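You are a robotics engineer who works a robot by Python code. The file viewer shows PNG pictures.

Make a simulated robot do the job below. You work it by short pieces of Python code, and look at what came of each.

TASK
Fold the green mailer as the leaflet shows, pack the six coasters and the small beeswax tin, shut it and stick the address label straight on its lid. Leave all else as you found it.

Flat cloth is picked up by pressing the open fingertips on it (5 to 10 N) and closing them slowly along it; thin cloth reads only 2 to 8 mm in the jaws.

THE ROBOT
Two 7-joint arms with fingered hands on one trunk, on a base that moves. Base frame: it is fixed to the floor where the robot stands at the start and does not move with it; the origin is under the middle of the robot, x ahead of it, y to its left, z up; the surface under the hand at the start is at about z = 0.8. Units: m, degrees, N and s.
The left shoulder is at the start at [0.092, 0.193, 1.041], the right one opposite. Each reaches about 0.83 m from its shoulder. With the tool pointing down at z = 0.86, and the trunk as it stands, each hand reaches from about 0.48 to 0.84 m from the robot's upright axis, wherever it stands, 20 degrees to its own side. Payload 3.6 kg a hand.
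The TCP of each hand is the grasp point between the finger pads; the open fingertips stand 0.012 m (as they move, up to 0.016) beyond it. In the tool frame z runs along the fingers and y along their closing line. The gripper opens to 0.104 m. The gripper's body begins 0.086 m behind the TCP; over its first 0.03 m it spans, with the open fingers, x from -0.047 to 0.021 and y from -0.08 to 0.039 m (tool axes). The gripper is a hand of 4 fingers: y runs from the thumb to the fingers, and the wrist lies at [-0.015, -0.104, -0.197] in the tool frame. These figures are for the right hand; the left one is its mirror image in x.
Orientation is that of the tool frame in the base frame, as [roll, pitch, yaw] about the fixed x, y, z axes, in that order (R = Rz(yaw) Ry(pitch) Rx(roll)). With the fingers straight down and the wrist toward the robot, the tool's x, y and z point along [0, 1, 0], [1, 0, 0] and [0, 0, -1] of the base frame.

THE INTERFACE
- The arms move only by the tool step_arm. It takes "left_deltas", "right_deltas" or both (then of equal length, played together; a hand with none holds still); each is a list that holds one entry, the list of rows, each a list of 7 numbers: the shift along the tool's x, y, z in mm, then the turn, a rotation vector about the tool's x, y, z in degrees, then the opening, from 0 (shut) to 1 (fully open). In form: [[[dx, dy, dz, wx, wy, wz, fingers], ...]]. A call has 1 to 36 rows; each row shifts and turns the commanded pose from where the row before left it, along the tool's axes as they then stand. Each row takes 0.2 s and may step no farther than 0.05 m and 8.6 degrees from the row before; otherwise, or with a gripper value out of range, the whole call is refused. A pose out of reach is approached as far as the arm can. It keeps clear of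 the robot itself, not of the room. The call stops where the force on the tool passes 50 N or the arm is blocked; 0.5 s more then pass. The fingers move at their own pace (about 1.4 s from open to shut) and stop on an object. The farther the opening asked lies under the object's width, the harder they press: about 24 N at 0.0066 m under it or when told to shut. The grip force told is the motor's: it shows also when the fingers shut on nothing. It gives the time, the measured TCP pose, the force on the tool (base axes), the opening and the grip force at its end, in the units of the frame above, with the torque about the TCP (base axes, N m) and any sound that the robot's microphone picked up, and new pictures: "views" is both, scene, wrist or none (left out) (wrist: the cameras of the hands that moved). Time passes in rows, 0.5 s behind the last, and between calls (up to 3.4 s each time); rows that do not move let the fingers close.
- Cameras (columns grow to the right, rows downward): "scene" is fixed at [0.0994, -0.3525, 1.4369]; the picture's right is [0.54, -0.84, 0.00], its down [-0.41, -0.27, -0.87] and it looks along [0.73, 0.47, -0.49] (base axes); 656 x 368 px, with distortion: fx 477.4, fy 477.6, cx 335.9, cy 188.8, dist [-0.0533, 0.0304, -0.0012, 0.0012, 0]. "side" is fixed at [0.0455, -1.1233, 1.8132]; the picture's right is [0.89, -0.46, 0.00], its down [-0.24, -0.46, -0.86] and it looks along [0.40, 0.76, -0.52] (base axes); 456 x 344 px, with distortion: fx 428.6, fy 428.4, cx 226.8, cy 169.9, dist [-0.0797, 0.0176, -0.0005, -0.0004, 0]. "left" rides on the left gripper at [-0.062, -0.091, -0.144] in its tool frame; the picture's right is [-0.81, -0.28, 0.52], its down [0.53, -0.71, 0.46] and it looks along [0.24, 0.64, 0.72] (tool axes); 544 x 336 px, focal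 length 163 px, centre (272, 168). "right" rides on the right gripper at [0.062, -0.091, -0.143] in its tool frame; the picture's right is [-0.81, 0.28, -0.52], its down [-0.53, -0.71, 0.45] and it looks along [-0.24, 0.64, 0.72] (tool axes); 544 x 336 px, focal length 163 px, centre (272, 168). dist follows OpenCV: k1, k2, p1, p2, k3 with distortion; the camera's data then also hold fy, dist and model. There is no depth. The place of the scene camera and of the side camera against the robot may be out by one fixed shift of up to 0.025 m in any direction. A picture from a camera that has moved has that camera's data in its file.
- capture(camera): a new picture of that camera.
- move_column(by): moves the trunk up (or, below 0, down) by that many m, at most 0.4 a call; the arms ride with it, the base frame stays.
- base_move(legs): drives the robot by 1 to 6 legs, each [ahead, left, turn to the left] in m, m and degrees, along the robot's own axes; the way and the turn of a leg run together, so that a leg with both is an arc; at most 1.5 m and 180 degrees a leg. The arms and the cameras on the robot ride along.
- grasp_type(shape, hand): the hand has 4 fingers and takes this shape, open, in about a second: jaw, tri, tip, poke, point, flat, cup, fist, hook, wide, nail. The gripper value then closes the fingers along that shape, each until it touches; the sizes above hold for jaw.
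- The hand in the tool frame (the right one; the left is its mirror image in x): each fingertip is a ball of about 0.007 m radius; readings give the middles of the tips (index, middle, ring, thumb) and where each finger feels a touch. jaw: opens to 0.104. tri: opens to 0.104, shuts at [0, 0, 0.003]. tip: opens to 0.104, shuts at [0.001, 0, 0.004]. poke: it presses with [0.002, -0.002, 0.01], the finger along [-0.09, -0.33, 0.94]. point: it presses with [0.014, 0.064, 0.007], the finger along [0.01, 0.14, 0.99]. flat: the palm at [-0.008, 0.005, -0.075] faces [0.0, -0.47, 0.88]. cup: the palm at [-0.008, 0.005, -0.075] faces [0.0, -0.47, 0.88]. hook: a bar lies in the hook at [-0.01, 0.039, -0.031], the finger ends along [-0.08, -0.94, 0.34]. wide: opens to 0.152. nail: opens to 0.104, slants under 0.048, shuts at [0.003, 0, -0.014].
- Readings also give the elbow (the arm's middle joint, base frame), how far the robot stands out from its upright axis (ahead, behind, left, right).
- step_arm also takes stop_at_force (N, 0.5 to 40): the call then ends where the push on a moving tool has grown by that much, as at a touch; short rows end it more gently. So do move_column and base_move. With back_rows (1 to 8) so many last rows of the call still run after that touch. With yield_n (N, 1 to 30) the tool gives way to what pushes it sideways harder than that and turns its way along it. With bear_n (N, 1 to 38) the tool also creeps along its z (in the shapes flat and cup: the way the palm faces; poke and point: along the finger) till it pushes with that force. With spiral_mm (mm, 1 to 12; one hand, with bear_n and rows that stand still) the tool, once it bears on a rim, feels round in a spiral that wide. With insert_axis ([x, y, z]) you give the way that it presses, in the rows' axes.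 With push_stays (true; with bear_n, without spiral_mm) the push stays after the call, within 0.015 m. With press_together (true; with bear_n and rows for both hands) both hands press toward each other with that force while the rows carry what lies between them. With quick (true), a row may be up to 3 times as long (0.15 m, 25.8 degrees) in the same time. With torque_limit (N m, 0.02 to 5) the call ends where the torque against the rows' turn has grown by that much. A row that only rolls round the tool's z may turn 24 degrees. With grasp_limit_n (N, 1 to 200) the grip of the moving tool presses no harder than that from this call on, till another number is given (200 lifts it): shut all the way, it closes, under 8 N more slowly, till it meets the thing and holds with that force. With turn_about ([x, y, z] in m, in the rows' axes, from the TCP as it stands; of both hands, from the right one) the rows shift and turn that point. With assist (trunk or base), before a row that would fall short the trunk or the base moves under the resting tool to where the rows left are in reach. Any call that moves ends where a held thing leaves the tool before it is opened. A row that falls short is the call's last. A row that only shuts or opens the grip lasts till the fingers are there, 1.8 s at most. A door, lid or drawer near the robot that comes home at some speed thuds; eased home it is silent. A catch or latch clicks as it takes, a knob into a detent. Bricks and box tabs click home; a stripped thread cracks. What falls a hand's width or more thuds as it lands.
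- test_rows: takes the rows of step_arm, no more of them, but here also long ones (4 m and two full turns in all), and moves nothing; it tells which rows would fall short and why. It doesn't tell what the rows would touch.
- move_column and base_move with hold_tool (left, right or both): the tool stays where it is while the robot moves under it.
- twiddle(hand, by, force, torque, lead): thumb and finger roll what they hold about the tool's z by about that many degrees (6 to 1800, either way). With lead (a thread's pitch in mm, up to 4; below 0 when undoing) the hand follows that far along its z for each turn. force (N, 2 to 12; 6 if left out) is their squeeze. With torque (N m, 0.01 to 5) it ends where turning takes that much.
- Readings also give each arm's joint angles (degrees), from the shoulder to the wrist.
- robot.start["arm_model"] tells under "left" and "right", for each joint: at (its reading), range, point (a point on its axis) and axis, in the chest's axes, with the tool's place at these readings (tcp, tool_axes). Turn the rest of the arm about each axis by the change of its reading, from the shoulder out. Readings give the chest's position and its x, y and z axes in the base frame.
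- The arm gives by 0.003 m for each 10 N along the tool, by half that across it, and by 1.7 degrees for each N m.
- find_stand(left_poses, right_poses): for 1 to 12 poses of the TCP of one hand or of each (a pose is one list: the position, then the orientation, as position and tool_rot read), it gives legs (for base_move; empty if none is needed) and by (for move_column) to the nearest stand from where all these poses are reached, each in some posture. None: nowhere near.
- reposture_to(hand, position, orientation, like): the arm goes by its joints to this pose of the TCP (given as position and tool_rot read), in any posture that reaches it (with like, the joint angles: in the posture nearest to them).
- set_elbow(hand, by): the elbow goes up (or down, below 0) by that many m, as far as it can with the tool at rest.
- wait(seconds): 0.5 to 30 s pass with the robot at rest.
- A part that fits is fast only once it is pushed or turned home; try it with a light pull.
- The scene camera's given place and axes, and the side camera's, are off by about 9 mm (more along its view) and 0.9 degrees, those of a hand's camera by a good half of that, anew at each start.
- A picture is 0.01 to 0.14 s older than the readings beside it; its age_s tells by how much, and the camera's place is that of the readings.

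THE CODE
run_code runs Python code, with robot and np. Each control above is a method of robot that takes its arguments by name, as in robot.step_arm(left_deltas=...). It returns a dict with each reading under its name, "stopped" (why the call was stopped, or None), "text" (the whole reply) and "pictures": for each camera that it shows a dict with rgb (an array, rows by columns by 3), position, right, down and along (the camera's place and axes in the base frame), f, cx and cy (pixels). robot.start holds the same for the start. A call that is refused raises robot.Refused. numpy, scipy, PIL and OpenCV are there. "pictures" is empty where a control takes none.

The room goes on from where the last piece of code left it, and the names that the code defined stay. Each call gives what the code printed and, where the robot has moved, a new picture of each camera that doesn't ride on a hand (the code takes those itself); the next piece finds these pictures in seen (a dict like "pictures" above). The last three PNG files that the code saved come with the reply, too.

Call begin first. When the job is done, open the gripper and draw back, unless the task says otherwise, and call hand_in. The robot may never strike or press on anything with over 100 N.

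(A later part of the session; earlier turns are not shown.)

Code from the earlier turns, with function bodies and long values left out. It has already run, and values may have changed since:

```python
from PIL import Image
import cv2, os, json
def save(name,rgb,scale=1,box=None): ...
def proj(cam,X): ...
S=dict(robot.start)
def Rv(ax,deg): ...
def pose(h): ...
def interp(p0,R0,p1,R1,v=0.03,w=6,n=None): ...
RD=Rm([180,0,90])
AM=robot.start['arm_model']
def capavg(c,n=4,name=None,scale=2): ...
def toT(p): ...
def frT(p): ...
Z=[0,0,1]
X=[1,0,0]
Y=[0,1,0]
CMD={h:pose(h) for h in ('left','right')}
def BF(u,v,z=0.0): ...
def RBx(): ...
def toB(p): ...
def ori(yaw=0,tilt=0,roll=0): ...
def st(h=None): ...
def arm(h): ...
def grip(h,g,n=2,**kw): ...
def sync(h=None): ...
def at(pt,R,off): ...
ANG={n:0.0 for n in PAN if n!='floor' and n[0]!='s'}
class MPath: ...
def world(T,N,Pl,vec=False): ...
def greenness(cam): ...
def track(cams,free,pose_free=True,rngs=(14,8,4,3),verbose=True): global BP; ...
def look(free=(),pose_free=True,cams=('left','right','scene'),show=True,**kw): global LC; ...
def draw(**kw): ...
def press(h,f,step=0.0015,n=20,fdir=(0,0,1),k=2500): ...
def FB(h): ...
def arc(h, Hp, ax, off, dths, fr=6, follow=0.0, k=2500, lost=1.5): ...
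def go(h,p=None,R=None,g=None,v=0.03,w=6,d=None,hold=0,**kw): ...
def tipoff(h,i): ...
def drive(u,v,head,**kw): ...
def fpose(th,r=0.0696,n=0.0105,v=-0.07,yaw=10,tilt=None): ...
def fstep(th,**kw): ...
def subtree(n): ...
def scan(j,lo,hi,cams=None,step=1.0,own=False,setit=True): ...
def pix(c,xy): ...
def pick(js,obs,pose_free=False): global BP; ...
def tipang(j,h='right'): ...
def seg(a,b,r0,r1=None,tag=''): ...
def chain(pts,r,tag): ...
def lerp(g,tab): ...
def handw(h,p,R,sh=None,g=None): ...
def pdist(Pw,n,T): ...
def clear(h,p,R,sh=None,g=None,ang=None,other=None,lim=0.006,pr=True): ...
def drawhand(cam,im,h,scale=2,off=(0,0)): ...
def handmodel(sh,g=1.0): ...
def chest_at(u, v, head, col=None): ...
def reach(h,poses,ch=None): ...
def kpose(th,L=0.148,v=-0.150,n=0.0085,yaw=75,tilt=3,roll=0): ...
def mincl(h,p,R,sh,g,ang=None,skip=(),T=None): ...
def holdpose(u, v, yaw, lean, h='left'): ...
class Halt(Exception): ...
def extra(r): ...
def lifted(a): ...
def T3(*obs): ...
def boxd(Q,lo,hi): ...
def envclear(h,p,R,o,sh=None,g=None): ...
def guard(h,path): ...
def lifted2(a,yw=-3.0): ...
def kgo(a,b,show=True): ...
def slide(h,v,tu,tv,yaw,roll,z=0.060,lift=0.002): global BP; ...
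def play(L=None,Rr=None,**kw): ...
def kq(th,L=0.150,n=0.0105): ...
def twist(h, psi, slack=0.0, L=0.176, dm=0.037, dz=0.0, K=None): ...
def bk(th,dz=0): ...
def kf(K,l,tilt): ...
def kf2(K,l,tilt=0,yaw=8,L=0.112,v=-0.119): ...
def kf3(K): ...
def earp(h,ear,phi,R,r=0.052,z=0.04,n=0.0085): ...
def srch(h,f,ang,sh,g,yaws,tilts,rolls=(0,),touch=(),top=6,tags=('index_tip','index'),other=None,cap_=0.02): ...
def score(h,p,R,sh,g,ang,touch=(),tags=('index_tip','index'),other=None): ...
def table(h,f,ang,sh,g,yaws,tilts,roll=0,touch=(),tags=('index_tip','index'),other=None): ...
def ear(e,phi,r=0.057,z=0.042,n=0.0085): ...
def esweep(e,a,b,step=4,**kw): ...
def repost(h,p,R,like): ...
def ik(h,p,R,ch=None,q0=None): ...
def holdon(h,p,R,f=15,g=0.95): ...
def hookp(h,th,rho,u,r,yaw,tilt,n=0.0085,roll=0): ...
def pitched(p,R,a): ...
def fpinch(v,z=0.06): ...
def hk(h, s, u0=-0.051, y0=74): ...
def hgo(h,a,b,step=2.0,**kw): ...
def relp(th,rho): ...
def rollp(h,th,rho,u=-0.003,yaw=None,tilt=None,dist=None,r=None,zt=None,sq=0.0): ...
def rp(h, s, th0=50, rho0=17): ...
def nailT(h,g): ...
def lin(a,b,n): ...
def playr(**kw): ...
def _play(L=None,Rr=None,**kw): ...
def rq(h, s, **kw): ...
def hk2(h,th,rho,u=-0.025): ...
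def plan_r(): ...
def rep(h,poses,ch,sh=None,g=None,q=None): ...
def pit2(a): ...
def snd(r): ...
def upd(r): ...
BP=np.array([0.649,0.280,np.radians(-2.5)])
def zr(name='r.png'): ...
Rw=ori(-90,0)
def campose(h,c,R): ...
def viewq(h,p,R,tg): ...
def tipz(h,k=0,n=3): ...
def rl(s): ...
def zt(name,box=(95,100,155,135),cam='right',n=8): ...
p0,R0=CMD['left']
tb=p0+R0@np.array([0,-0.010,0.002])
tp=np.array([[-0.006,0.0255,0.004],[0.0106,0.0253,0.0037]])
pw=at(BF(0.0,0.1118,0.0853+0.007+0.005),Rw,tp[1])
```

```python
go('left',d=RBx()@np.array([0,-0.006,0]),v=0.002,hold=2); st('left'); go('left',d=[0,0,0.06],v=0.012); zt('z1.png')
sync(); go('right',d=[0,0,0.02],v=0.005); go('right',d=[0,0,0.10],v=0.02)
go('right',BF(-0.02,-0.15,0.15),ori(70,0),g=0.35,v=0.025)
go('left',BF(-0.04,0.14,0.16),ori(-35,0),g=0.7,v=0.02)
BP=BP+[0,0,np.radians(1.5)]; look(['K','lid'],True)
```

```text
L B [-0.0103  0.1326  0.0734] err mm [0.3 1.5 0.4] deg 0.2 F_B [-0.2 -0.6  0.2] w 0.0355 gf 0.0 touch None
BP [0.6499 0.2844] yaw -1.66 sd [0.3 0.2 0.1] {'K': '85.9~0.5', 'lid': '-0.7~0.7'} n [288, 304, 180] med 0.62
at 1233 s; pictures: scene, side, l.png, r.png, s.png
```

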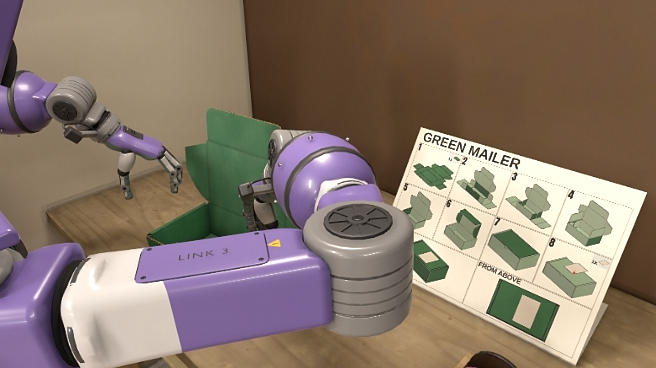

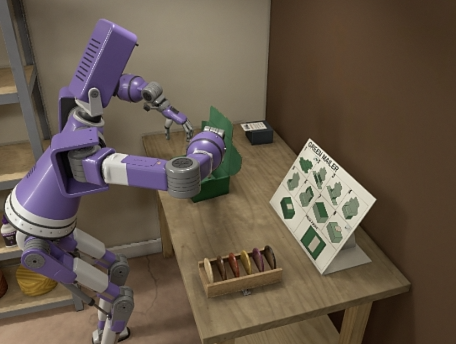

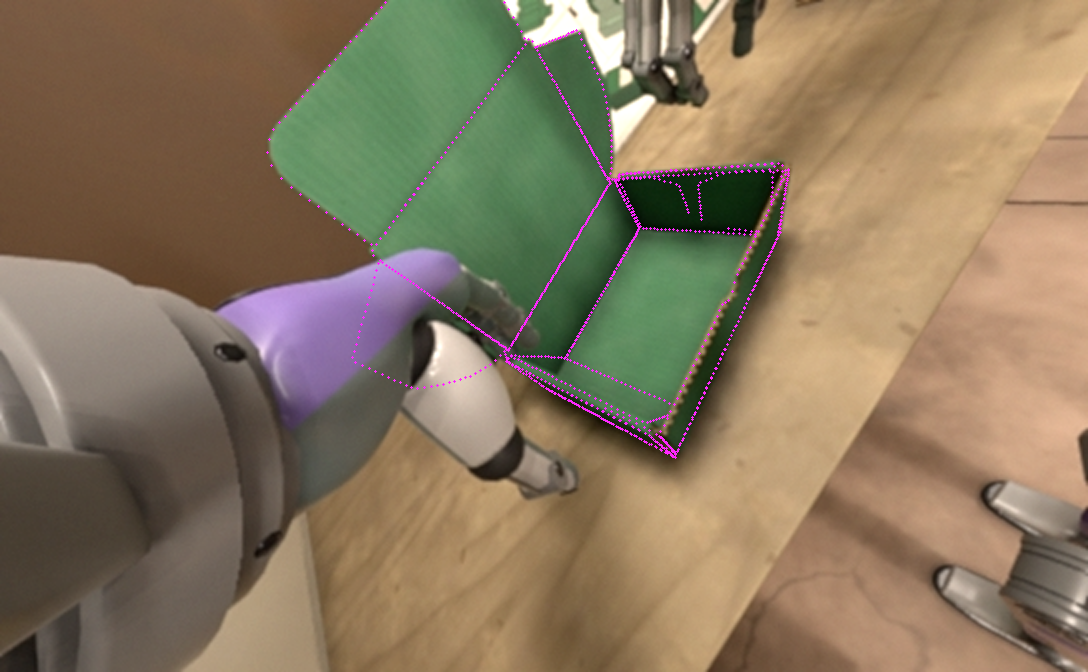

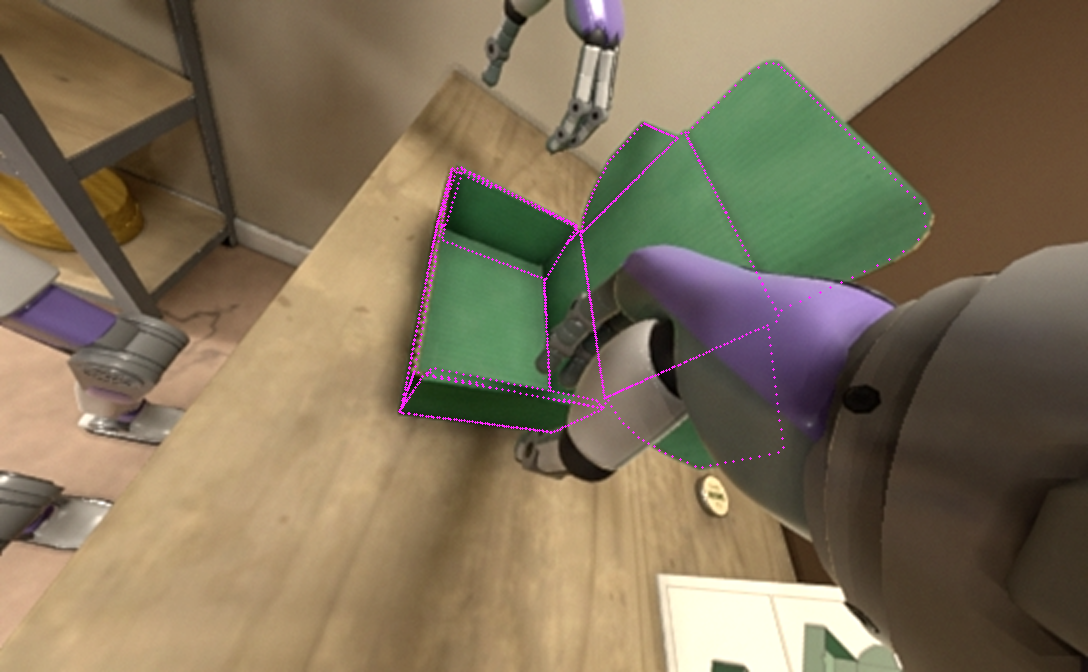

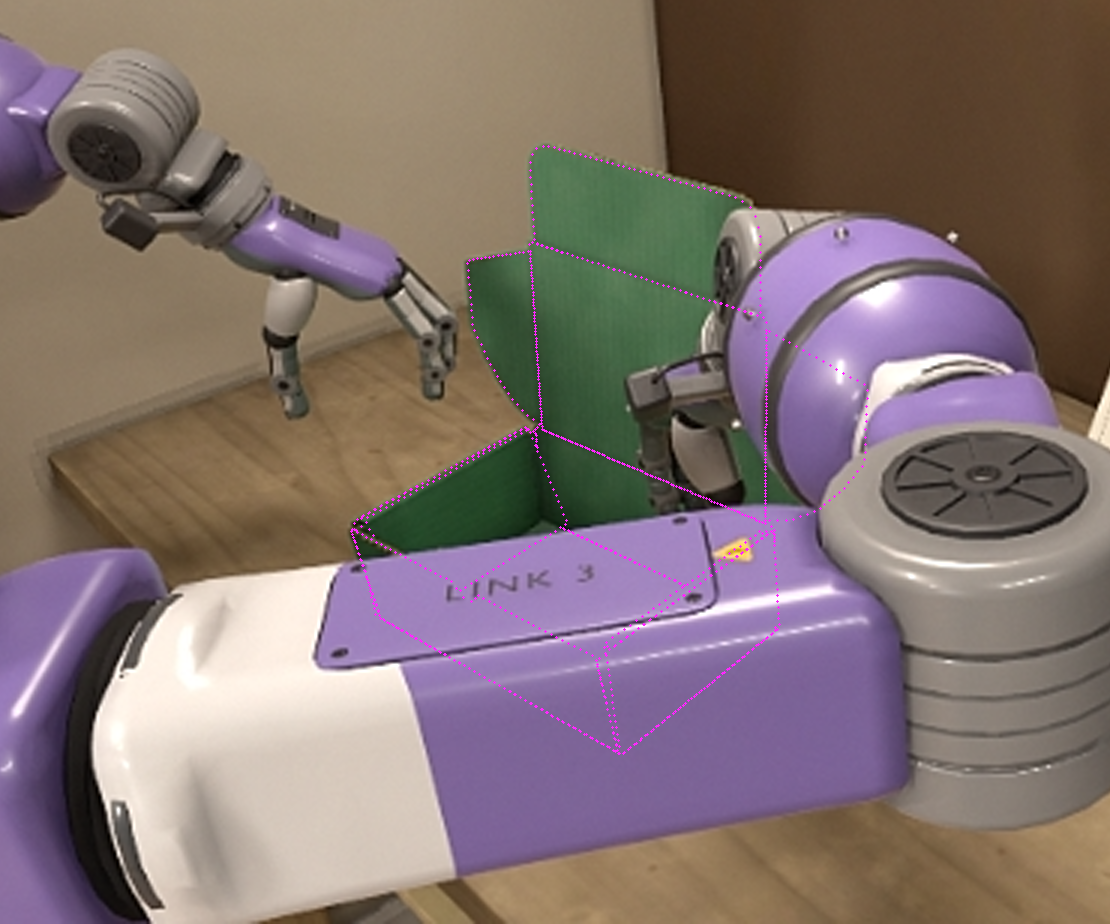

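```python
ANG.update(il=180,ol=90)
def zl(name='l.png'):
    c=capavg('left'); im=np.clip((c['rgb']/255.)**0.55*290,0,255).astype(np.uint8); save(name,im,4,(290,0,544,170))
pF,RF=BF(-0.004,0.045,0.0135),ori(-14,0)
go('left',pF+[0,0,0.11],RF,g=0.7,v=0.02); go('left',pF+[0,0,0.012],RF,v=0.015); go('left',pF+[0,0,0.002],RF,v=0.003,hold=2); press('left',15)
zl('l0.png')
Rw=ori(90,0); go('right',BF(-0.011,-0.117,0.115),Rw,v=0.015); go('right',BF(-0.011,-0.117,0.074),Rw,v=0.012,hold=1)
grip('right',0.0,4,grasp_limit_n=5); st('right'); p,R=pose('right'); T_=[toB(p+R@np.array(x)).round(4).tolist() for x in S['right_touch'] if x]; print(T_)
grip('right',0.35,3,grasp_limit_n=200); go('right',d=[0,0,0.035],v=0.012); st()
```

```text
L B [-0.0032  0.0453  0.0136] err mm [0.8 0.3 6.9] deg 0.5 F_B [-2.4  3.2 15.2] w 0.0721 gf 0.0 touch [None, [0.0092, 0.0424, 0.0124], None, [-0.0022, -0.0499, 0.0109]]
   TXT ['heard: click, click']
  extra: {'heard': 'click, click'}
  R B [-0.0121 -0.1181  0.0726] err mm [-1.1 -1.1 -1.4] deg 0.2 F_B [0.1 0.7 0.2] w 0.0056 gf 5.3 touch [[0.0059, 0.0021, 0.0036], [-0.0106, 0.0023, 0.0038], [-0.0261, 0.002, 0.0], [0.0005, -0.0083, 0.0027]]
[[-0.018, -0.116, 0.069], [-0.0015, -0.1158, 0.0688], [0.014, -0.1161, 0.0726], [-0.0126, -0.1264, 0.0699]]
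  L B [-0.003   0.0442  0.0145] err mm [ 1.  -0.8  7.8] deg 0.6 F_B [-2.9  1.3 13.6] w 0.071 gf 0.1 touch [None, [0.0099, 0.044, 0.0119], None, [-0.0045, -0.0494, 0.0109]]
  R B [-0.0104 -0.118   0.11  ] err mm [ 0.6 -1.   1. ] deg 0.3 F_B [0.9 0.6 0.5] w 0.0355 gf 0.0 touch None
at 1250 s; pictures: scene, side, l0.png
```

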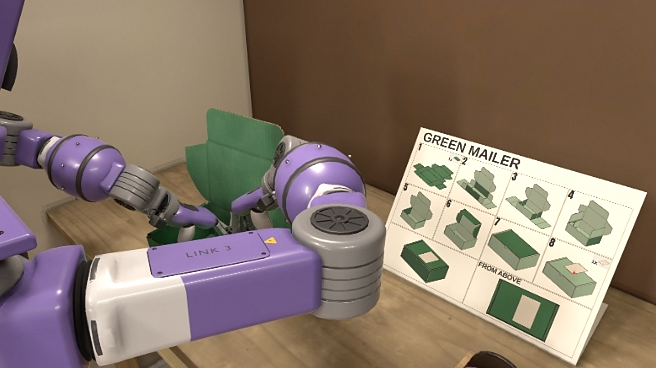

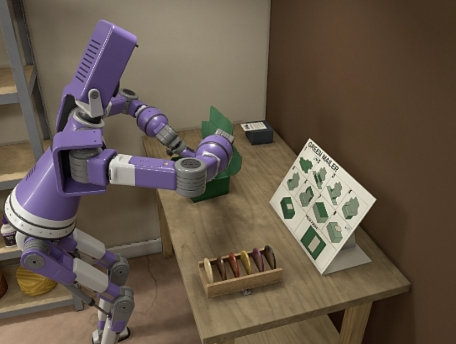

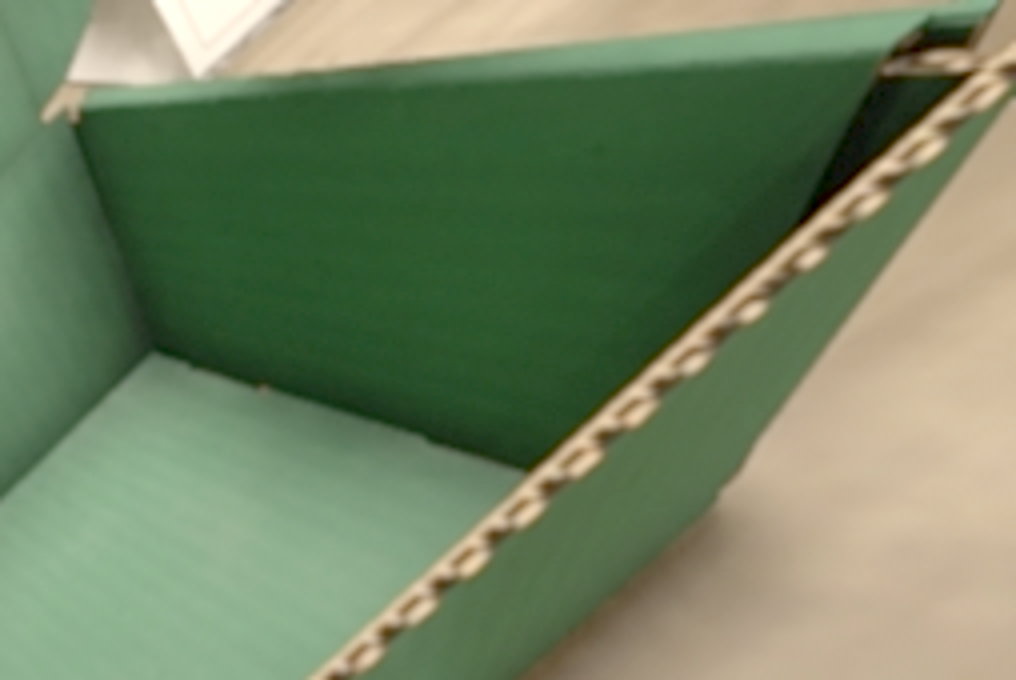

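```python
go('right',BF(-0.011,-0.117,0.074),Rw,v=0.012,hold=1); print('down')
grip('right',0.0,4,grasp_limit_n=5); st('right'); p,R=pose('right'); print([toB(p+R@np.array(x)).round(4).tolist() for x in S['right_touch'] if x])
grip('right',0.35,3,grasp_limit_n=200); go('right',d=[0,0,0.035],v=0.012); print('released')
tp=np.array([[0.006,0.0255,0.004],[-0.0106,0.0253,0.0037]])
go('right',at(BF(0.0,-0.1165,0.0853+0.007+0.004),Rw,tp[1]),Rw,v=0.008,hold=2)
for i in range(10):
    go('right',d=[0,0,-0.002],v=0.002,hold=3); p,R=pose('right'); t=S.get('right_touch') or [None]
    print((FB('right')@RBx()).round(1),'tip',toB(p+R@tp[0]),'touch',[toB(p+R@np.array(x)).round(4).tolist() for x in t if x])
    if FB('right')[2]>15 or toB(p+R@tp[0])[2]<0.087: break
go('right',d=[0,0,0.025],v=0.005); st(); zl()
```

```text
down
  R B [-0.011  -0.1165  0.0725] err mm [ 0.   0.5 -1.5] deg 0.1 F_B [-0.1  0.2  0.1] w 0.0035 gf 4.8 touch [[0.0063, 0.0015, 0.0052], [-0.0103, 0.0027, 0.0042], [-0.0271, 0.0017, 0.0014], [0.0, -0.0081, 0.0027]]
[[-0.0173, -0.115, 0.0673], [-0.0007, -0.1138, 0.0683], [0.0161, -0.1148, 0.0711], [-0.011, -0.1246, 0.0698]]
released
[-0.1  0.1 -0. ] tip [-0.0172 -0.1155  0.094 ] touch []
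[-0.2 -0.1  1.2] tip [-0.0153 -0.1161  0.0931] touch [[-0.0036, -0.1179, 0.0851]]
[-0.4  0.6  4.5] tip [-0.0157 -0.1161  0.0927] touch [[-0.0023, -0.1184, 0.0842]]
[-0.6  1.1  8.3] tip [-0.0172 -0.115   0.0908] touch [[-0.0041, -0.1169, 0.0837]]
[-0.3  0.6 11. ] tip [-0.0169 -0.1148  0.0908] touch [[-0.0036, -0.1178, 0.0835]]
[-2.4 -0.3 13.6] tip [-0.0169 -0.1142  0.0916] touch [[-0.0035, -0.117, 0.0841]]
[-3.   0.3 17.6] tip [-0.0168 -0.1137  0.0914] touch [[-0.004, -0.1159, 0.0843]]
  L B [-0.0031  0.0443  0.0147] err mm [ 0.9 -0.7  8. ] deg 0.1 F_B [ 0.7 -0.1 13.3] w 0.0702 gf 0.7 touch [[-0.0095, 0.0467, 0.0115], [0.0093, 0.0419, 0.0104], None, [-0.0042, -0.0483, 0.0111]]
  R B [-0.0092 -0.1413  0.1118] err mm [1.4 0.5 0.8] deg 0.1 F_B [0.7 0.6 0. ] w 0.0367 gf 0.0 touch None
at 1267 s; pictures: scene, side, l.png
```

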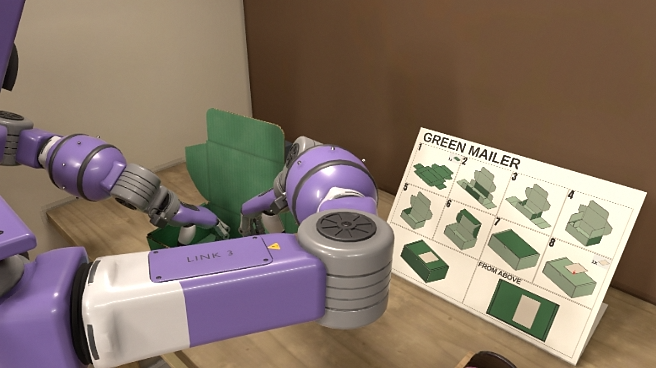

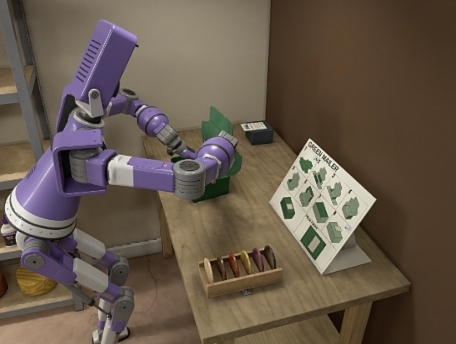

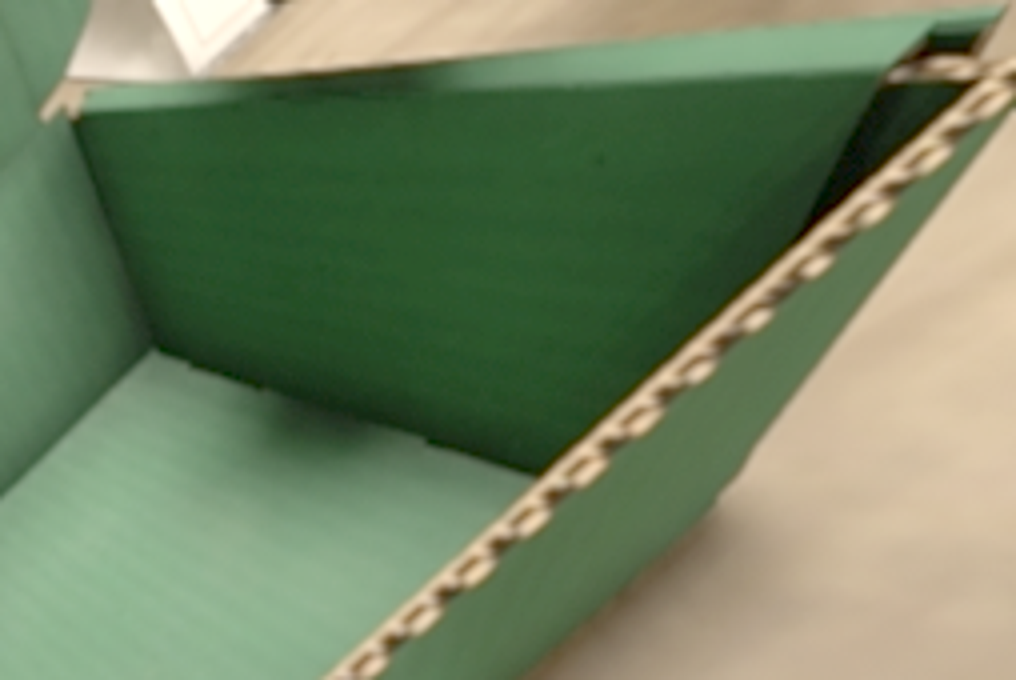

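```python
go('right',BF(-0.03,-0.15,0.15),ori(40,0),g=0.7,v=0.02)
sync(); go('left',d=[0,0,0.02],v=0.005); go('left',d=[0,0,0.10],v=0.02)
Rw=ori(-90,0); go('left',BF(-0.011,0.117,0.13),Rw,g=0.35,v=0.02)
pF,RF=BF(-0.004,-0.045,0.0135),ori(14,0)
go('right',pF+[0,0,0.115],RF,v=0.02); go('right',pF+[0,0,0.012],RF,v=0.015); go('right',pF+[0,0,0.002],RF,v=0.003,hold=2); press('right',13)
zr('r0.png')
go('left',BF(-0.011,0.117,0.074),Rw,v=0.012,hold=1); print('down')
grip('left',0.0,4,grasp_limit_n=5); st('left'); p,R=pose('left'); T_=[toB(p+R@np.array(x)).round(4).tolist() for x in S['left_touch'] if x]; print(T_)
grip('left',0.35,3,grasp_limit_n=200); go('left',d=[0,0,0.035],v=0.012); print('released')
tp=np.array([[-0.006,0.0255,0.004],[0.0106,0.0253,0.0037]])
go('left',at(BF(0.0,T_[1][1]+0.0015,0.0853+0.007+0.004),Rw,tp[1]),Rw,v=0.008,hold=2)
for i in range(10):
    go('left',d=[0,0,-0.002],v=0.002,hold=3); p,R=pose('left'); t=S.get('left_touch') or [None]
    print((FB('left')@RBx()).round(1),'tip',toB(p+R@tp[0]),'touch',[toB(p+R@np.array(x)).round(4).tolist() for x in t if x])
    if FB('left')[2]>15 or toB(p+R@tp[0])[2]<0.087: break
go('left',d=[0,0,0.03],v=0.005); st(); zr()
```

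```text
R B [-0.0026 -0.0447  0.0143] err mm [1.4 0.3 5.4] deg 0.5 F_B [-0.3 -0.1 13.4] w 0.0731 gf 0.1 touch [None, [-0.0084, 0.0424, 0.0119], None, [0.0036, -0.05, 0.0107]]
down
  L B [-0.012   0.1149  0.0746] err mm [-1.  -2.1  0.6] deg 0.2 F_B [ 0.  -0.9  0. ] w 0.0077 gf 4.8 touch [[-0.0065, 0.0056, 0.0037], [0.0113, 0.006, 0.0038], None, [0.0002, -0.0047, 0.0023]]
[[-0.0185, 0.1093, 0.0709], [-0.0007, 0.1089, 0.0708], [-0.0117, 0.1196, 0.0723]]
released
[ 0.3  0.1 -0.1] tip [-0.0164  0.1097  0.0935] touch []
[-0.1 -0.3  0. ] tip [-0.0172  0.1096  0.0904] touch []
[ 0.2 -0.3  1. ] tip [-0.0162  0.1091  0.0912] touch [[-0.0001, 0.1113, 0.0843]]
[ 0.2 -0.6  4.4] tip [-0.0172  0.1086  0.0893] touch [[-0.0164, 0.1122, 0.0838], [-0.0014, 0.1114, 0.0831]]
[-0.8 -1.1  7.9] tip [-0.0156  0.1084  0.0902] touch [[-0.0002, 0.1114, 0.083]]
[-0.5 -0.5 12.2] tip [-0.0153  0.1085  0.0897] touch [[-0.0157, 0.1125, 0.0838], [-0.0007, 0.1126, 0.083]]
[-1.3 -0.4 13.6] tip [-0.0159  0.1085  0.0884] touch [[-0.0157, 0.1123, 0.0825], [-0.0005, 0.1113, 0.0807]]
[-2.9 -0.1 17.9] tip [-0.0163  0.1069  0.0898] touch [[-0.016, 0.1109, 0.0853], [-0.0024, 0.1098, 0.0821]]
  L B [-0.0109  0.1349  0.1139] err mm [-0.3 -0.8 -0.1] deg 0.1 F_B [-0.5  0.2  0.6] w 0.0372 gf 0.0 touch None
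  R B [-0.0025 -0.0442  0.0143] err mm [1.5 0.8 5.4] deg 0.3 F_B [-1.5 -0.9 13.9] w 0.0703 gf 0.5 touch [[0.0092, 0.0446, 0.0116], [-0.0088, 0.0423, 0.0121], None, [0.0033, -0.0482, 0.0105]]
at 1302 s; pictures: scene, side, r0.png, r.png
```

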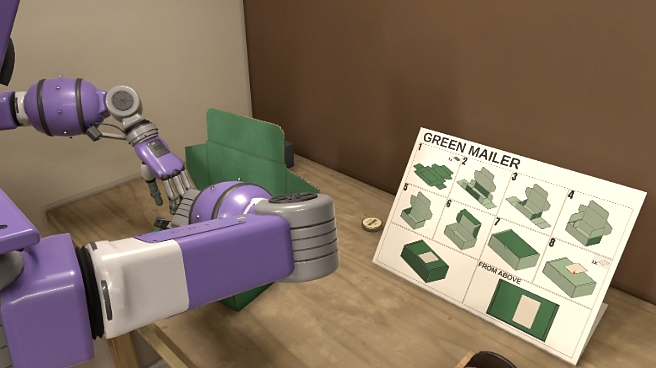

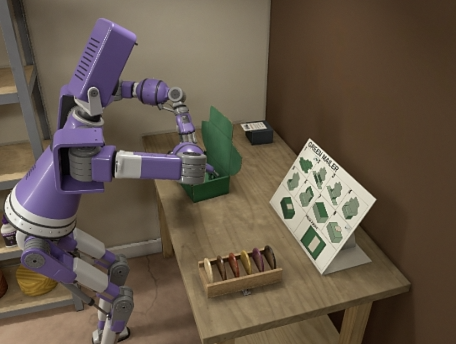

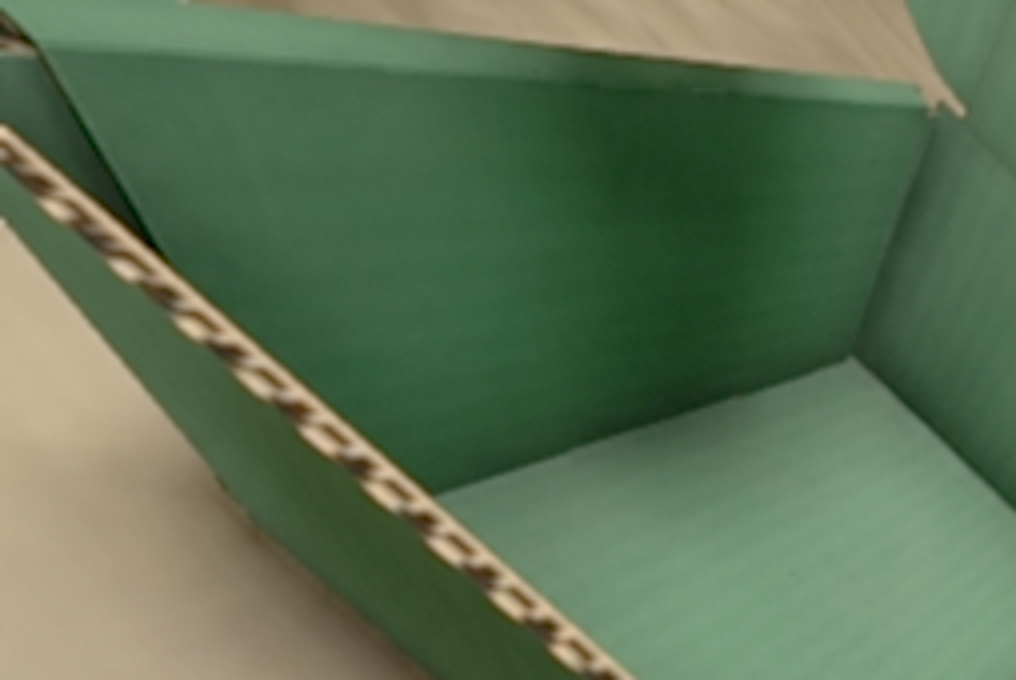

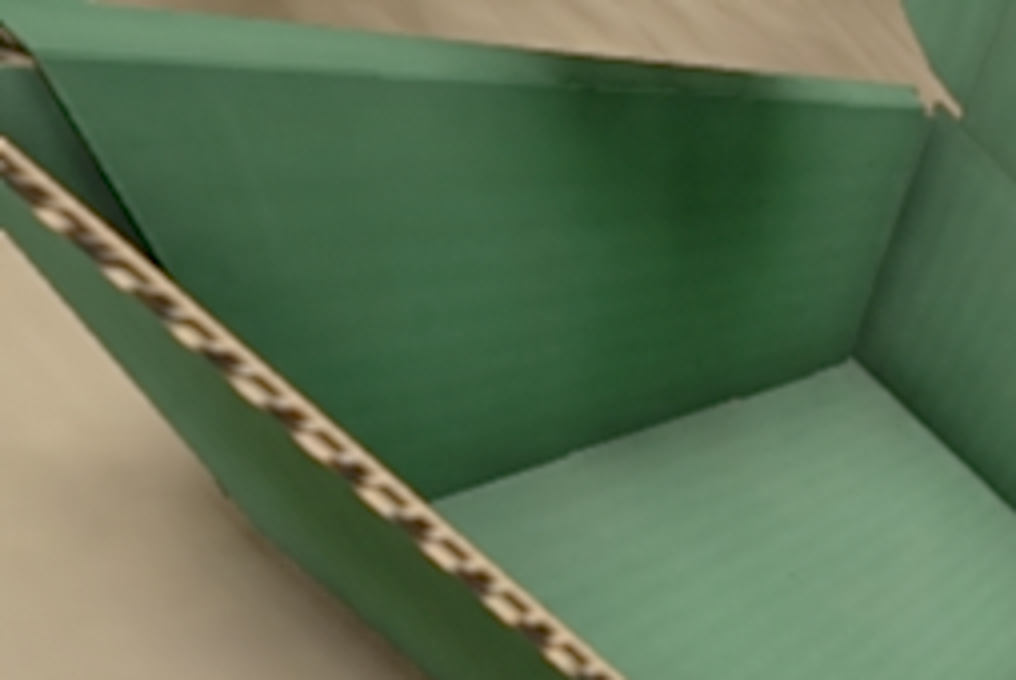

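```python
go('left',BF(-0.05,0.15,0.17),ori(-50,0),v=0.02)
sync(); go('right',d=[0,0,0.02],v=0.005); go('right',d=[0,0,0.11],v=0.02); go('right',BF(-0.06,-0.25,0.19),ori(25,0),v=0.025)
look(['K','lid'],True,show=False)
print(AM['right']['range'])
RT=Rv(Z,-10)
def oriT(yaw=0,tilt=0,roll=0): return RT@Rv(Z,yaw)@Rv(Y,-tilt)@Rv(X,roll)@RD
def pathik(h,keys,ch,q0,sh,g,n=6):
    q=np.array(q0,float); Q=[]; E=0; C=1
    for a,b in zip(keys[:-1],keys[1:]):
        for k in interp(a[0],a[1],b[0],b[1],0.05,8.5):
            q,e,o=ik(h,k[0],k[1],ch,q); Q.append(q); E=max(E,e); C=min(C,min(envclear(h,k[0],k[1],o,sh,g).values()))
    Q=np.array(Q); return Q,E,C,o
def hand_pair(C,yaw,tilt):
    Rr=oriT(yaw,tilt); n=Rr[:,1]; zr_=Rr[:,2]
    pr=C-zr_*0.032-Rr@[-0.003,0,0.003]
    Rl=np.stack([zr_,np.cross(-n,zr_),-n],1)
    return (pr,Rr),(C-Rl@[0.002,0,0.0],Rl)
for stand in [(0.07,0.10,-10),(0.03,0.10,-10)]:
    ch=chest_at(*stand)
    pk=(frT([0.56,-0.175,1.02]),oriT(0,0)); q0=ik('right',*pk,ch,[100,45,-85,120,40,-80,80])[0]
    pl=(BF(0.01,-0.02,0.16),ori(-65,0)); ql=ik('left',*pl,ch,[100,60,-85,110,90,-50,-20])[0]
    print(stand,q0.round(),ql.round())
    for C,yaw,tilt in [((0.58,0.08,1.06),20,60),((0.58,0.08,1.08),20,75),((0.60,0.08,1.10),20,90),((0.58,0.10,1.06),35,60),((0.58,0.10,1.08),35,75),((0.58,0.08,1.04),10,50)]:
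        a,b=hand_pair(frT(C),yaw,tilt)
        Q,E,Cc,o=pathik('right',[pk,a],ch,q0,'jaw',0.1); Q2,E2,C2,o2=pathik('left',[pl,b],ch,ql,'tri',1)
        print('  ',C,yaw,tilt,'R',Q[-1].round(),'min|q6| %.0f e%.0f c%.2f'%(abs(Q[:,5]).min(),E,Cc),'L',Q2[-1].round(),'e%.0f c%.2f'%(E2,C2),toT(o2[3]).round(2))
```

```text
TXT ['stopped in row 4 (right hand): the held thing left the tool; the commanded pose is now the measured one']
  STOPPED: stopped in row 4 (right hand): the held thing left the tool; the commanded pose is now the measured one
BP [0.649  0.2843] yaw -1.25 sd [0.2 0.2 0.1] {'K': '84.7~0.5', 'lid': '-0.1~0.7'} n [323, 307, 221] med 0.49
[[-66.0, 170.0], [-23.0, 147.0], [-147.0, 147.0], [2.0, 144.0], [-164.0, 164.0], [-115.0, 115.0], [-172.0, 172.0]]
(0.07, 0.1, -10) [115.  75. -74. 124.  68. -76.  50.] [110.  68. -80.  94. 107. -61. -35.]
   (0.58, 0.08, 1.06) 20 60 R [ 85.  48. -82. 141. -40. -67.  90.] min|q6| 52 e32 c0.11 L [119.  26. -79.  73. 126. -75. -14.] e0 c0.20 [0.43 0.4  1.17]
   (0.58, 0.08, 1.08) 20 75 R [ 90.  48. -93. 141. -55. -75.  97.] min|q6| 42 e35 c0.11 L [122.  28. -76.  85. 113. -72.  -9.] e0 c0.22 [0.43 0.42 1.19]
   (0.6, 0.08, 1.1) 20 90 R [ 91.  45. -97. 130. -73. -78. 109.] min|q6| 42 e28 c0.07 L [125.  28. -74.  89. 100. -72.  -7.] e0 c0.23 [0.43 0.41 1.2 ]
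   (0.58, 0.1, 1.06) 35 60 R [100.  57. -89. 141. -29. -49.  99.] min|q6| 39 e14 c0.11 L [118.  36. -78.  87. 117. -65.   3.] e0 c0.22 [0.41 0.45 1.17]
   (0.58, 0.1, 1.08) 35 75 R [ 95.  56. -94. 137. -58. -55. 115.] min|q6| 35 e18 c0.11 L [122.  35. -75.  95. 103. -68.  10.] e0 c0.23 [0.41 0.45 1.18]
   (0.58, 0.08, 1.04) 10 50 R [ 80.  28. -69. 141. -23. -97.  63.] min|q6| 74 e24 c0.06 L [117.  17. -82.  53. 136. -89. -28.] e0 c0.18 [0.45 0.35 1.16]
(0.03, 0.1, -10) [115.  69. -75. 115.  67. -75.  47.] [111.  60. -80.  83. 108. -63. -39.]
   (0.58, 0.08, 1.06) 20 60 R [101.  48. -89. 139. -25. -70.  92.] min|q6| 65 e1 c0.11 L [121.  19. -80.  57. 128. -80. -22.] e0 c0.20 [0.41 0.37 1.18]
   (0.58, 0.08, 1.08) 20 75 R [ 96.  48. -94. 135. -50. -72. 102.] min|q6| 61 e7 c0.11 L [123.  23. -77.  71. 115. -75. -17.] e0 c0.22 [0.4  0.39 1.19]
   (0.6, 0.08, 1.1) 20 90 R [ 93.  44. -95. 122. -71. -74. 115.] min|q6| 60 e0 c0.08 L [126.  23. -76.  77. 102. -72. -15.] e0 c0.23 [0.4  0.39 1.21]
   (0.58, 0.1, 1.06) 35 60 R [101.  55. -88. 133. -28. -44. 100.] min|q6| 44 e0 c0.11 L [119.  30. -79.  74. 120. -68.  -4.] e0 c0.22 [0.39 0.42 1.17]
   (0.58, 0.1, 1.08) 35 75 R [ 97.  54. -92. 130. -58. -51. 120.] min|q6| 47 e0 c0.11 L [122.  30. -76.  83. 105. -69.   3.] e0 c0.23 [0.38 0.43 1.19]
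   (0.58, 0.08, 1.04) 10 50 R [103.  38. -87. 138. -10. -89.  86.] min|q6| 72 e0 c0.11 L [ 120.    0.  -84.   17.  136. -102.  -42.] e13 c0.18 [0.41 0.26 1.17]
at 1309 s; pictures: scene, side
```

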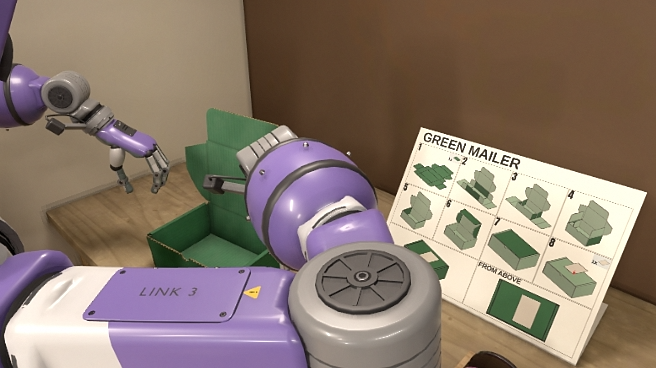

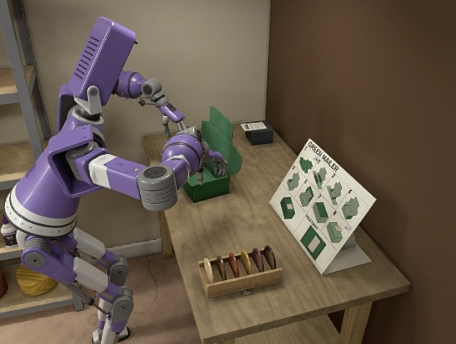

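```python
go('left',BF(-0.05,0.06,0.20),ori(-55,0),v=0.025)
drive(0.035,0.10,-10.1,hold_tool='left'); arm('left'); arm('right')
go('right',frT([0.56,-0.175,1.02]),oriT(0,0),g=0.25,v=0.03); arm('right')
cA=capavg('right',3,'a.png',2)
go('right',frT([0.66,-0.22,1.0]),oriT(20,0),v=0.03); arm('right')
cB=capavg('right',3,'b.png',2)
```

```text
robot T [0.035  0.0991] -10.4
  left q [106.3, 79.9, -68.5, 98.9, 106.9, -66.7, -29.9] elbowT [0.195 0.593 1.15 ]
  right q [131.7, 60.1, -98.7, 128.0, 73.4, -58.3, 40.6] elbowT [ 0.287 -0.35   1.192]
  right q [133.0, 70.6, -96.3, 116.7, 70.2, -68.8, 49.8] elbowT [ 0.236 -0.377  1.19 ]
  right q [126.0, 59.5, -95.0, 81.4, 92.4, -55.2, 2.1] elbowT [ 0.287 -0.346  1.185]
at 1318 s; pictures: scene, side, a.png, b.png
```

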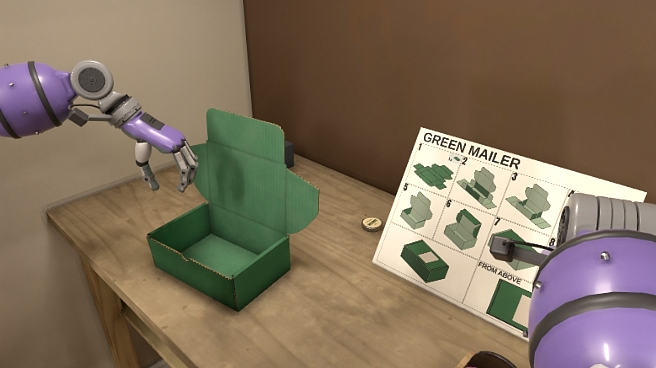

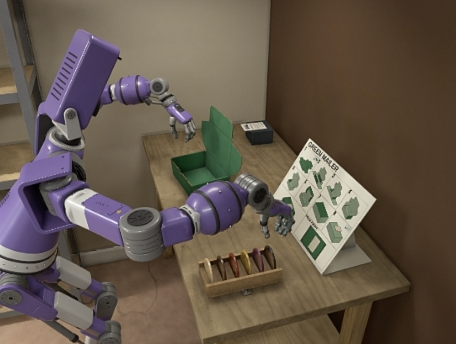

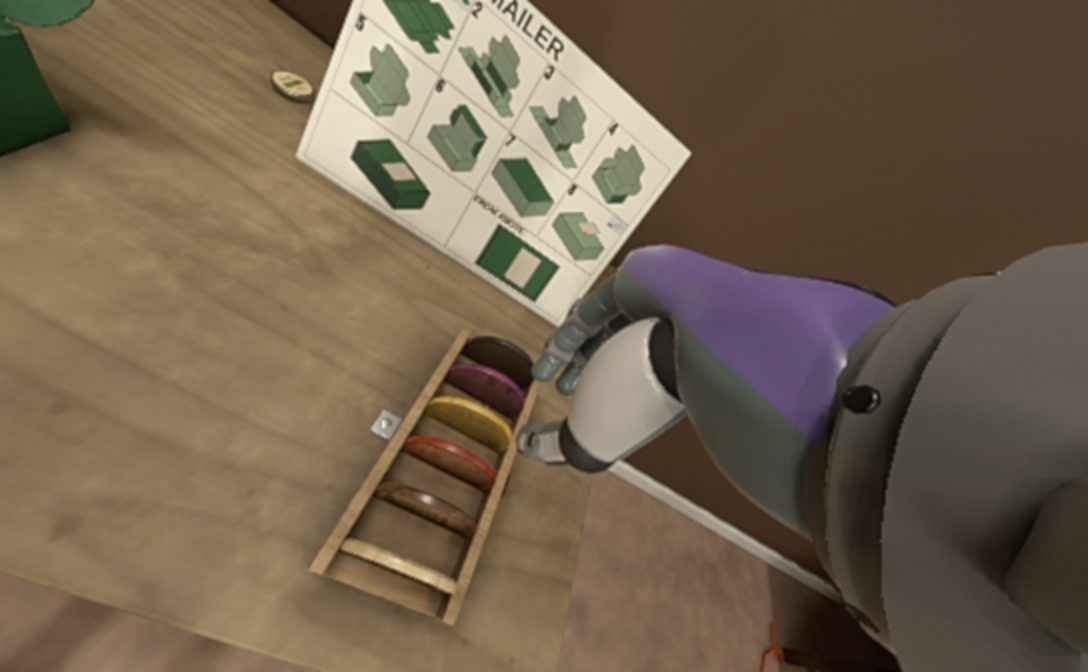

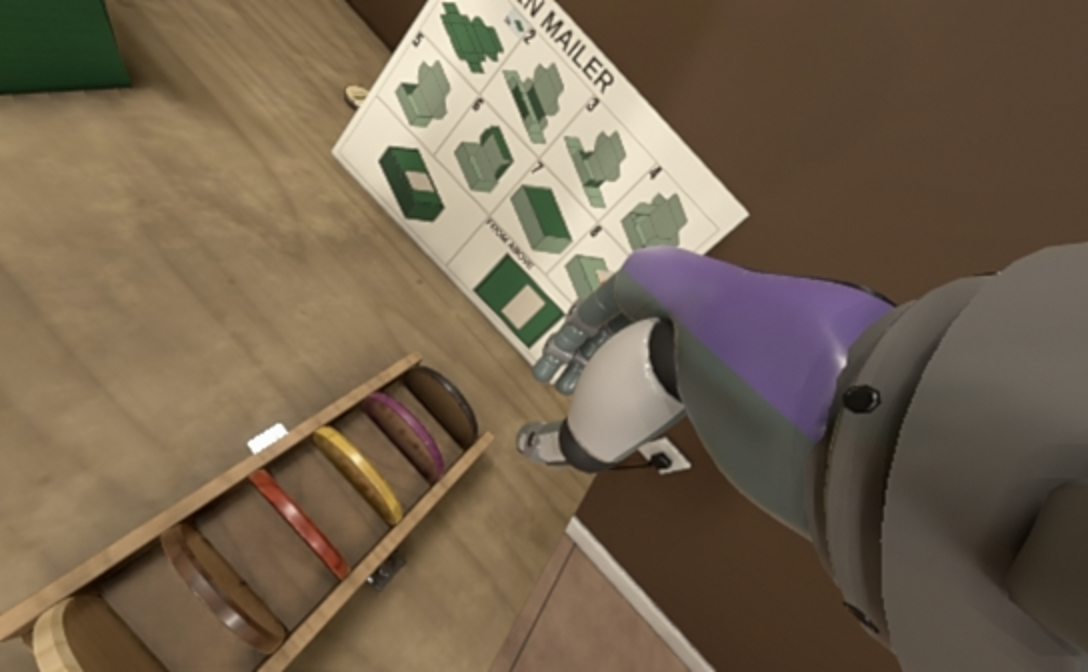

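```python
go('right',frT([0.50,-0.13,0.96]),oriT(-20,10),v=0.03); arm('right')
cC=capavg('right',3)
CO=dict(u=[0.478,0.518,0.558,0.598,0.638,0.678],v=-0.175,z=0.855,r=0.045,t=0.007)
def ovl(cam,pts,name,box,sc):
    I=Image.fromarray(cam['rgb']).crop(box); I=I.resize((I.width*sc,I.height*sc),Image.BICUBIC); A=np.array(I)
    for x,y in (proj(cam,pts)+.5-box[:2])*sc-.5:
        if 0<=x<A.shape[1] and 0<=y<A.shape[0]: cv2.circle(A,(int(round(x)),int(round(y))),1,(0,255,255),-1)
    Image.fromarray(A).save(name)
def copts():
    a=np.radians(np.arange(0,181,7.5)); o=[]
    for u in CO['u']:
        for s in(-.5,.5): o+=[frT([u+s*CO['t'],CO['v']+CO['r']*np.cos(x),CO['z']+CO['r']*np.sin(x)]) for x in a]
    return np.array(o)
ovl(cA,copts(),'a.png',(140,155,290,320),6); ovl(cB,copts(),'b.png',(0,165,260,336),4); ovl(cC,copts(),'c.png',(150,120,400,336),4)
```

```text
right q [122.8, 65.7, -99.2, 140.6, 39.8, -90.1, 96.8] elbowT [ 0.262 -0.364  1.164]
at 1320 s; pictures: scene, side, a.png, b.png, c.png
```

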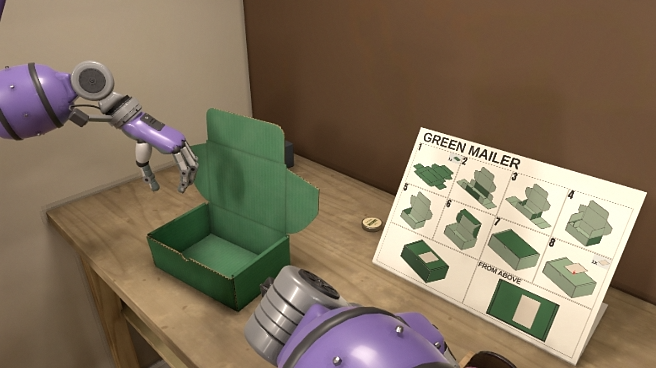

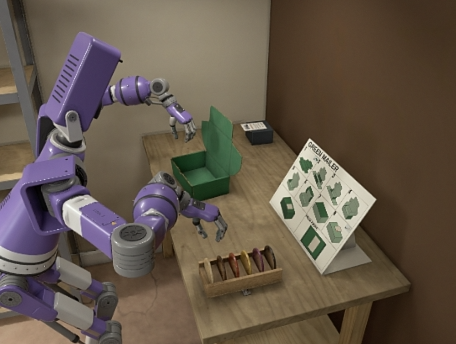

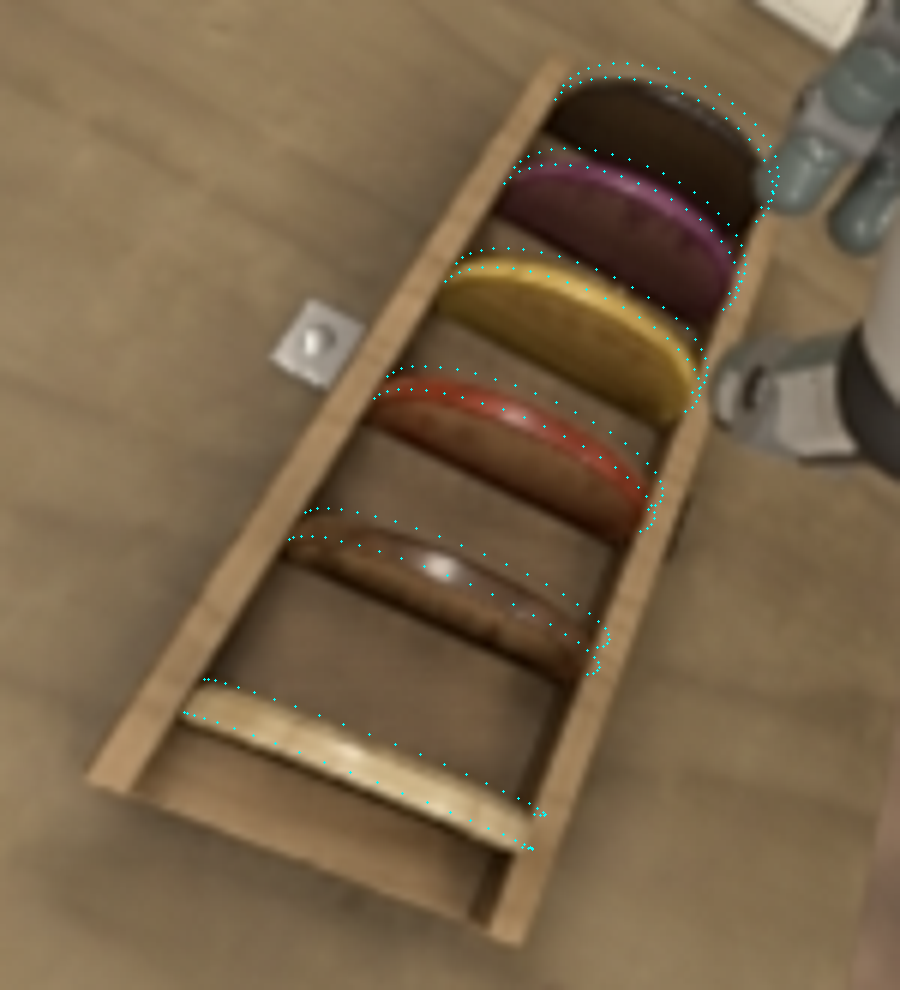

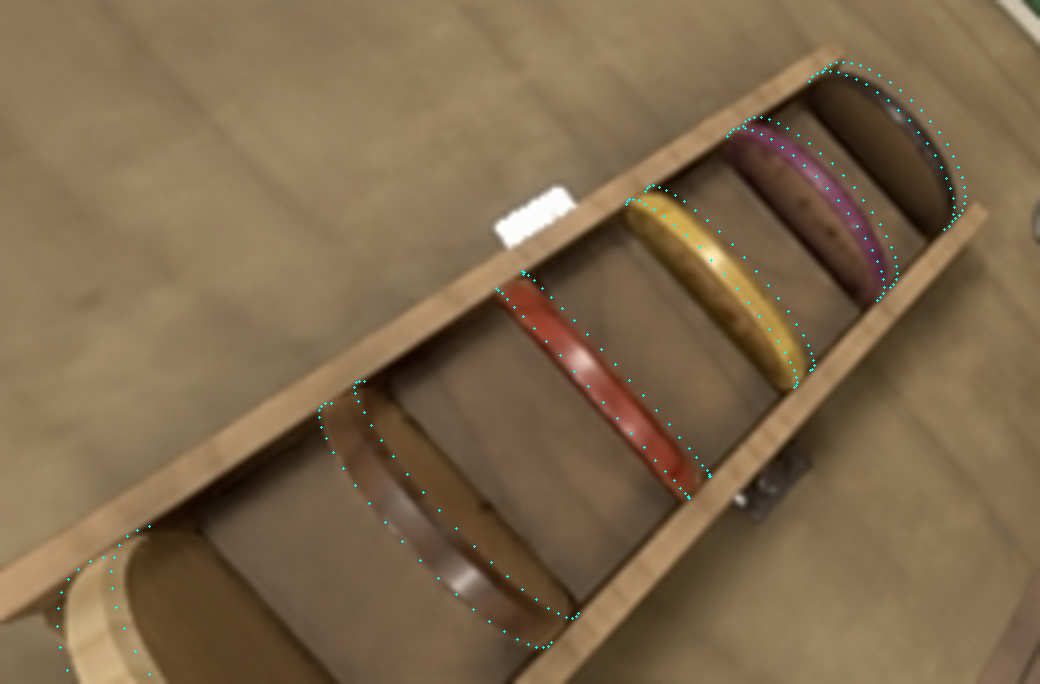

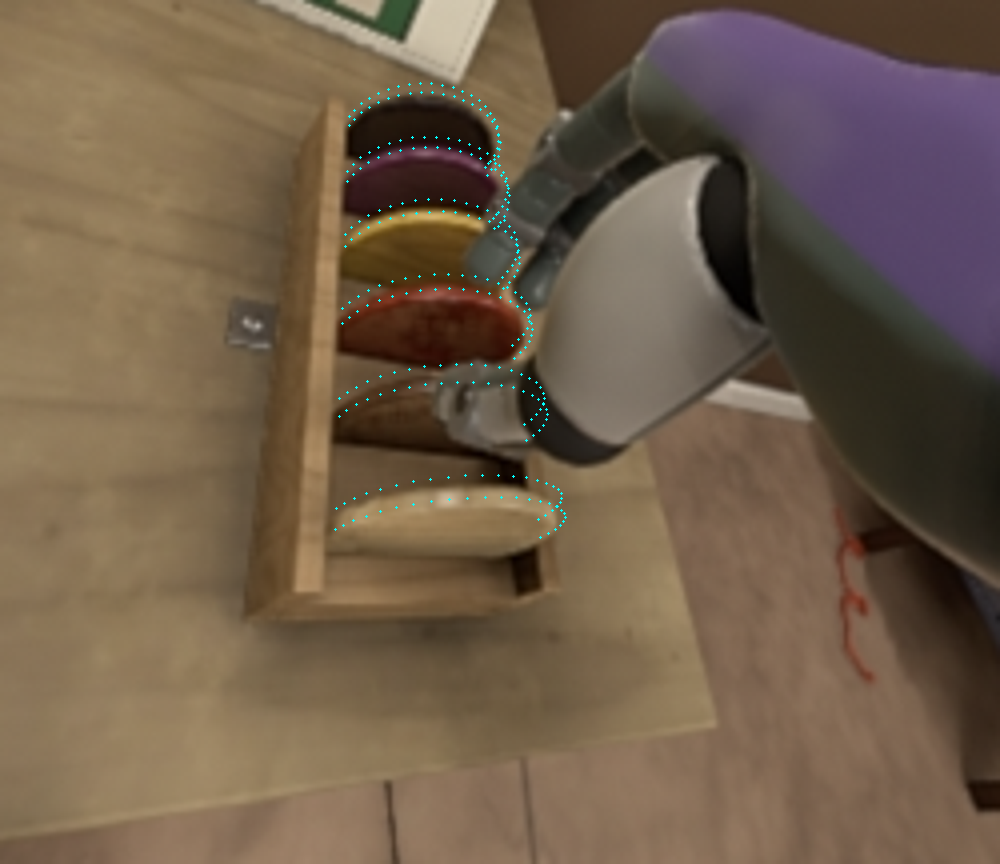

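```python
import inspect
sync(); st()
```

```text
  L B [-0.0474  0.0593  0.1989] err mm [ 1.  -0.3 -1.2] deg 0.1 F_B [-0.3  0.3 -0.1] w 0.0372 gf 0.0 touch None
  R B [-0.1677 -0.5027  0.1602] err mm [ 0.1  0.2 -0.1] deg 0.1 F_B [ 0.  -0.4  0.1] w 0.0248 gf 0.2 touch None
at 1320 s; pictures: scene, side
```

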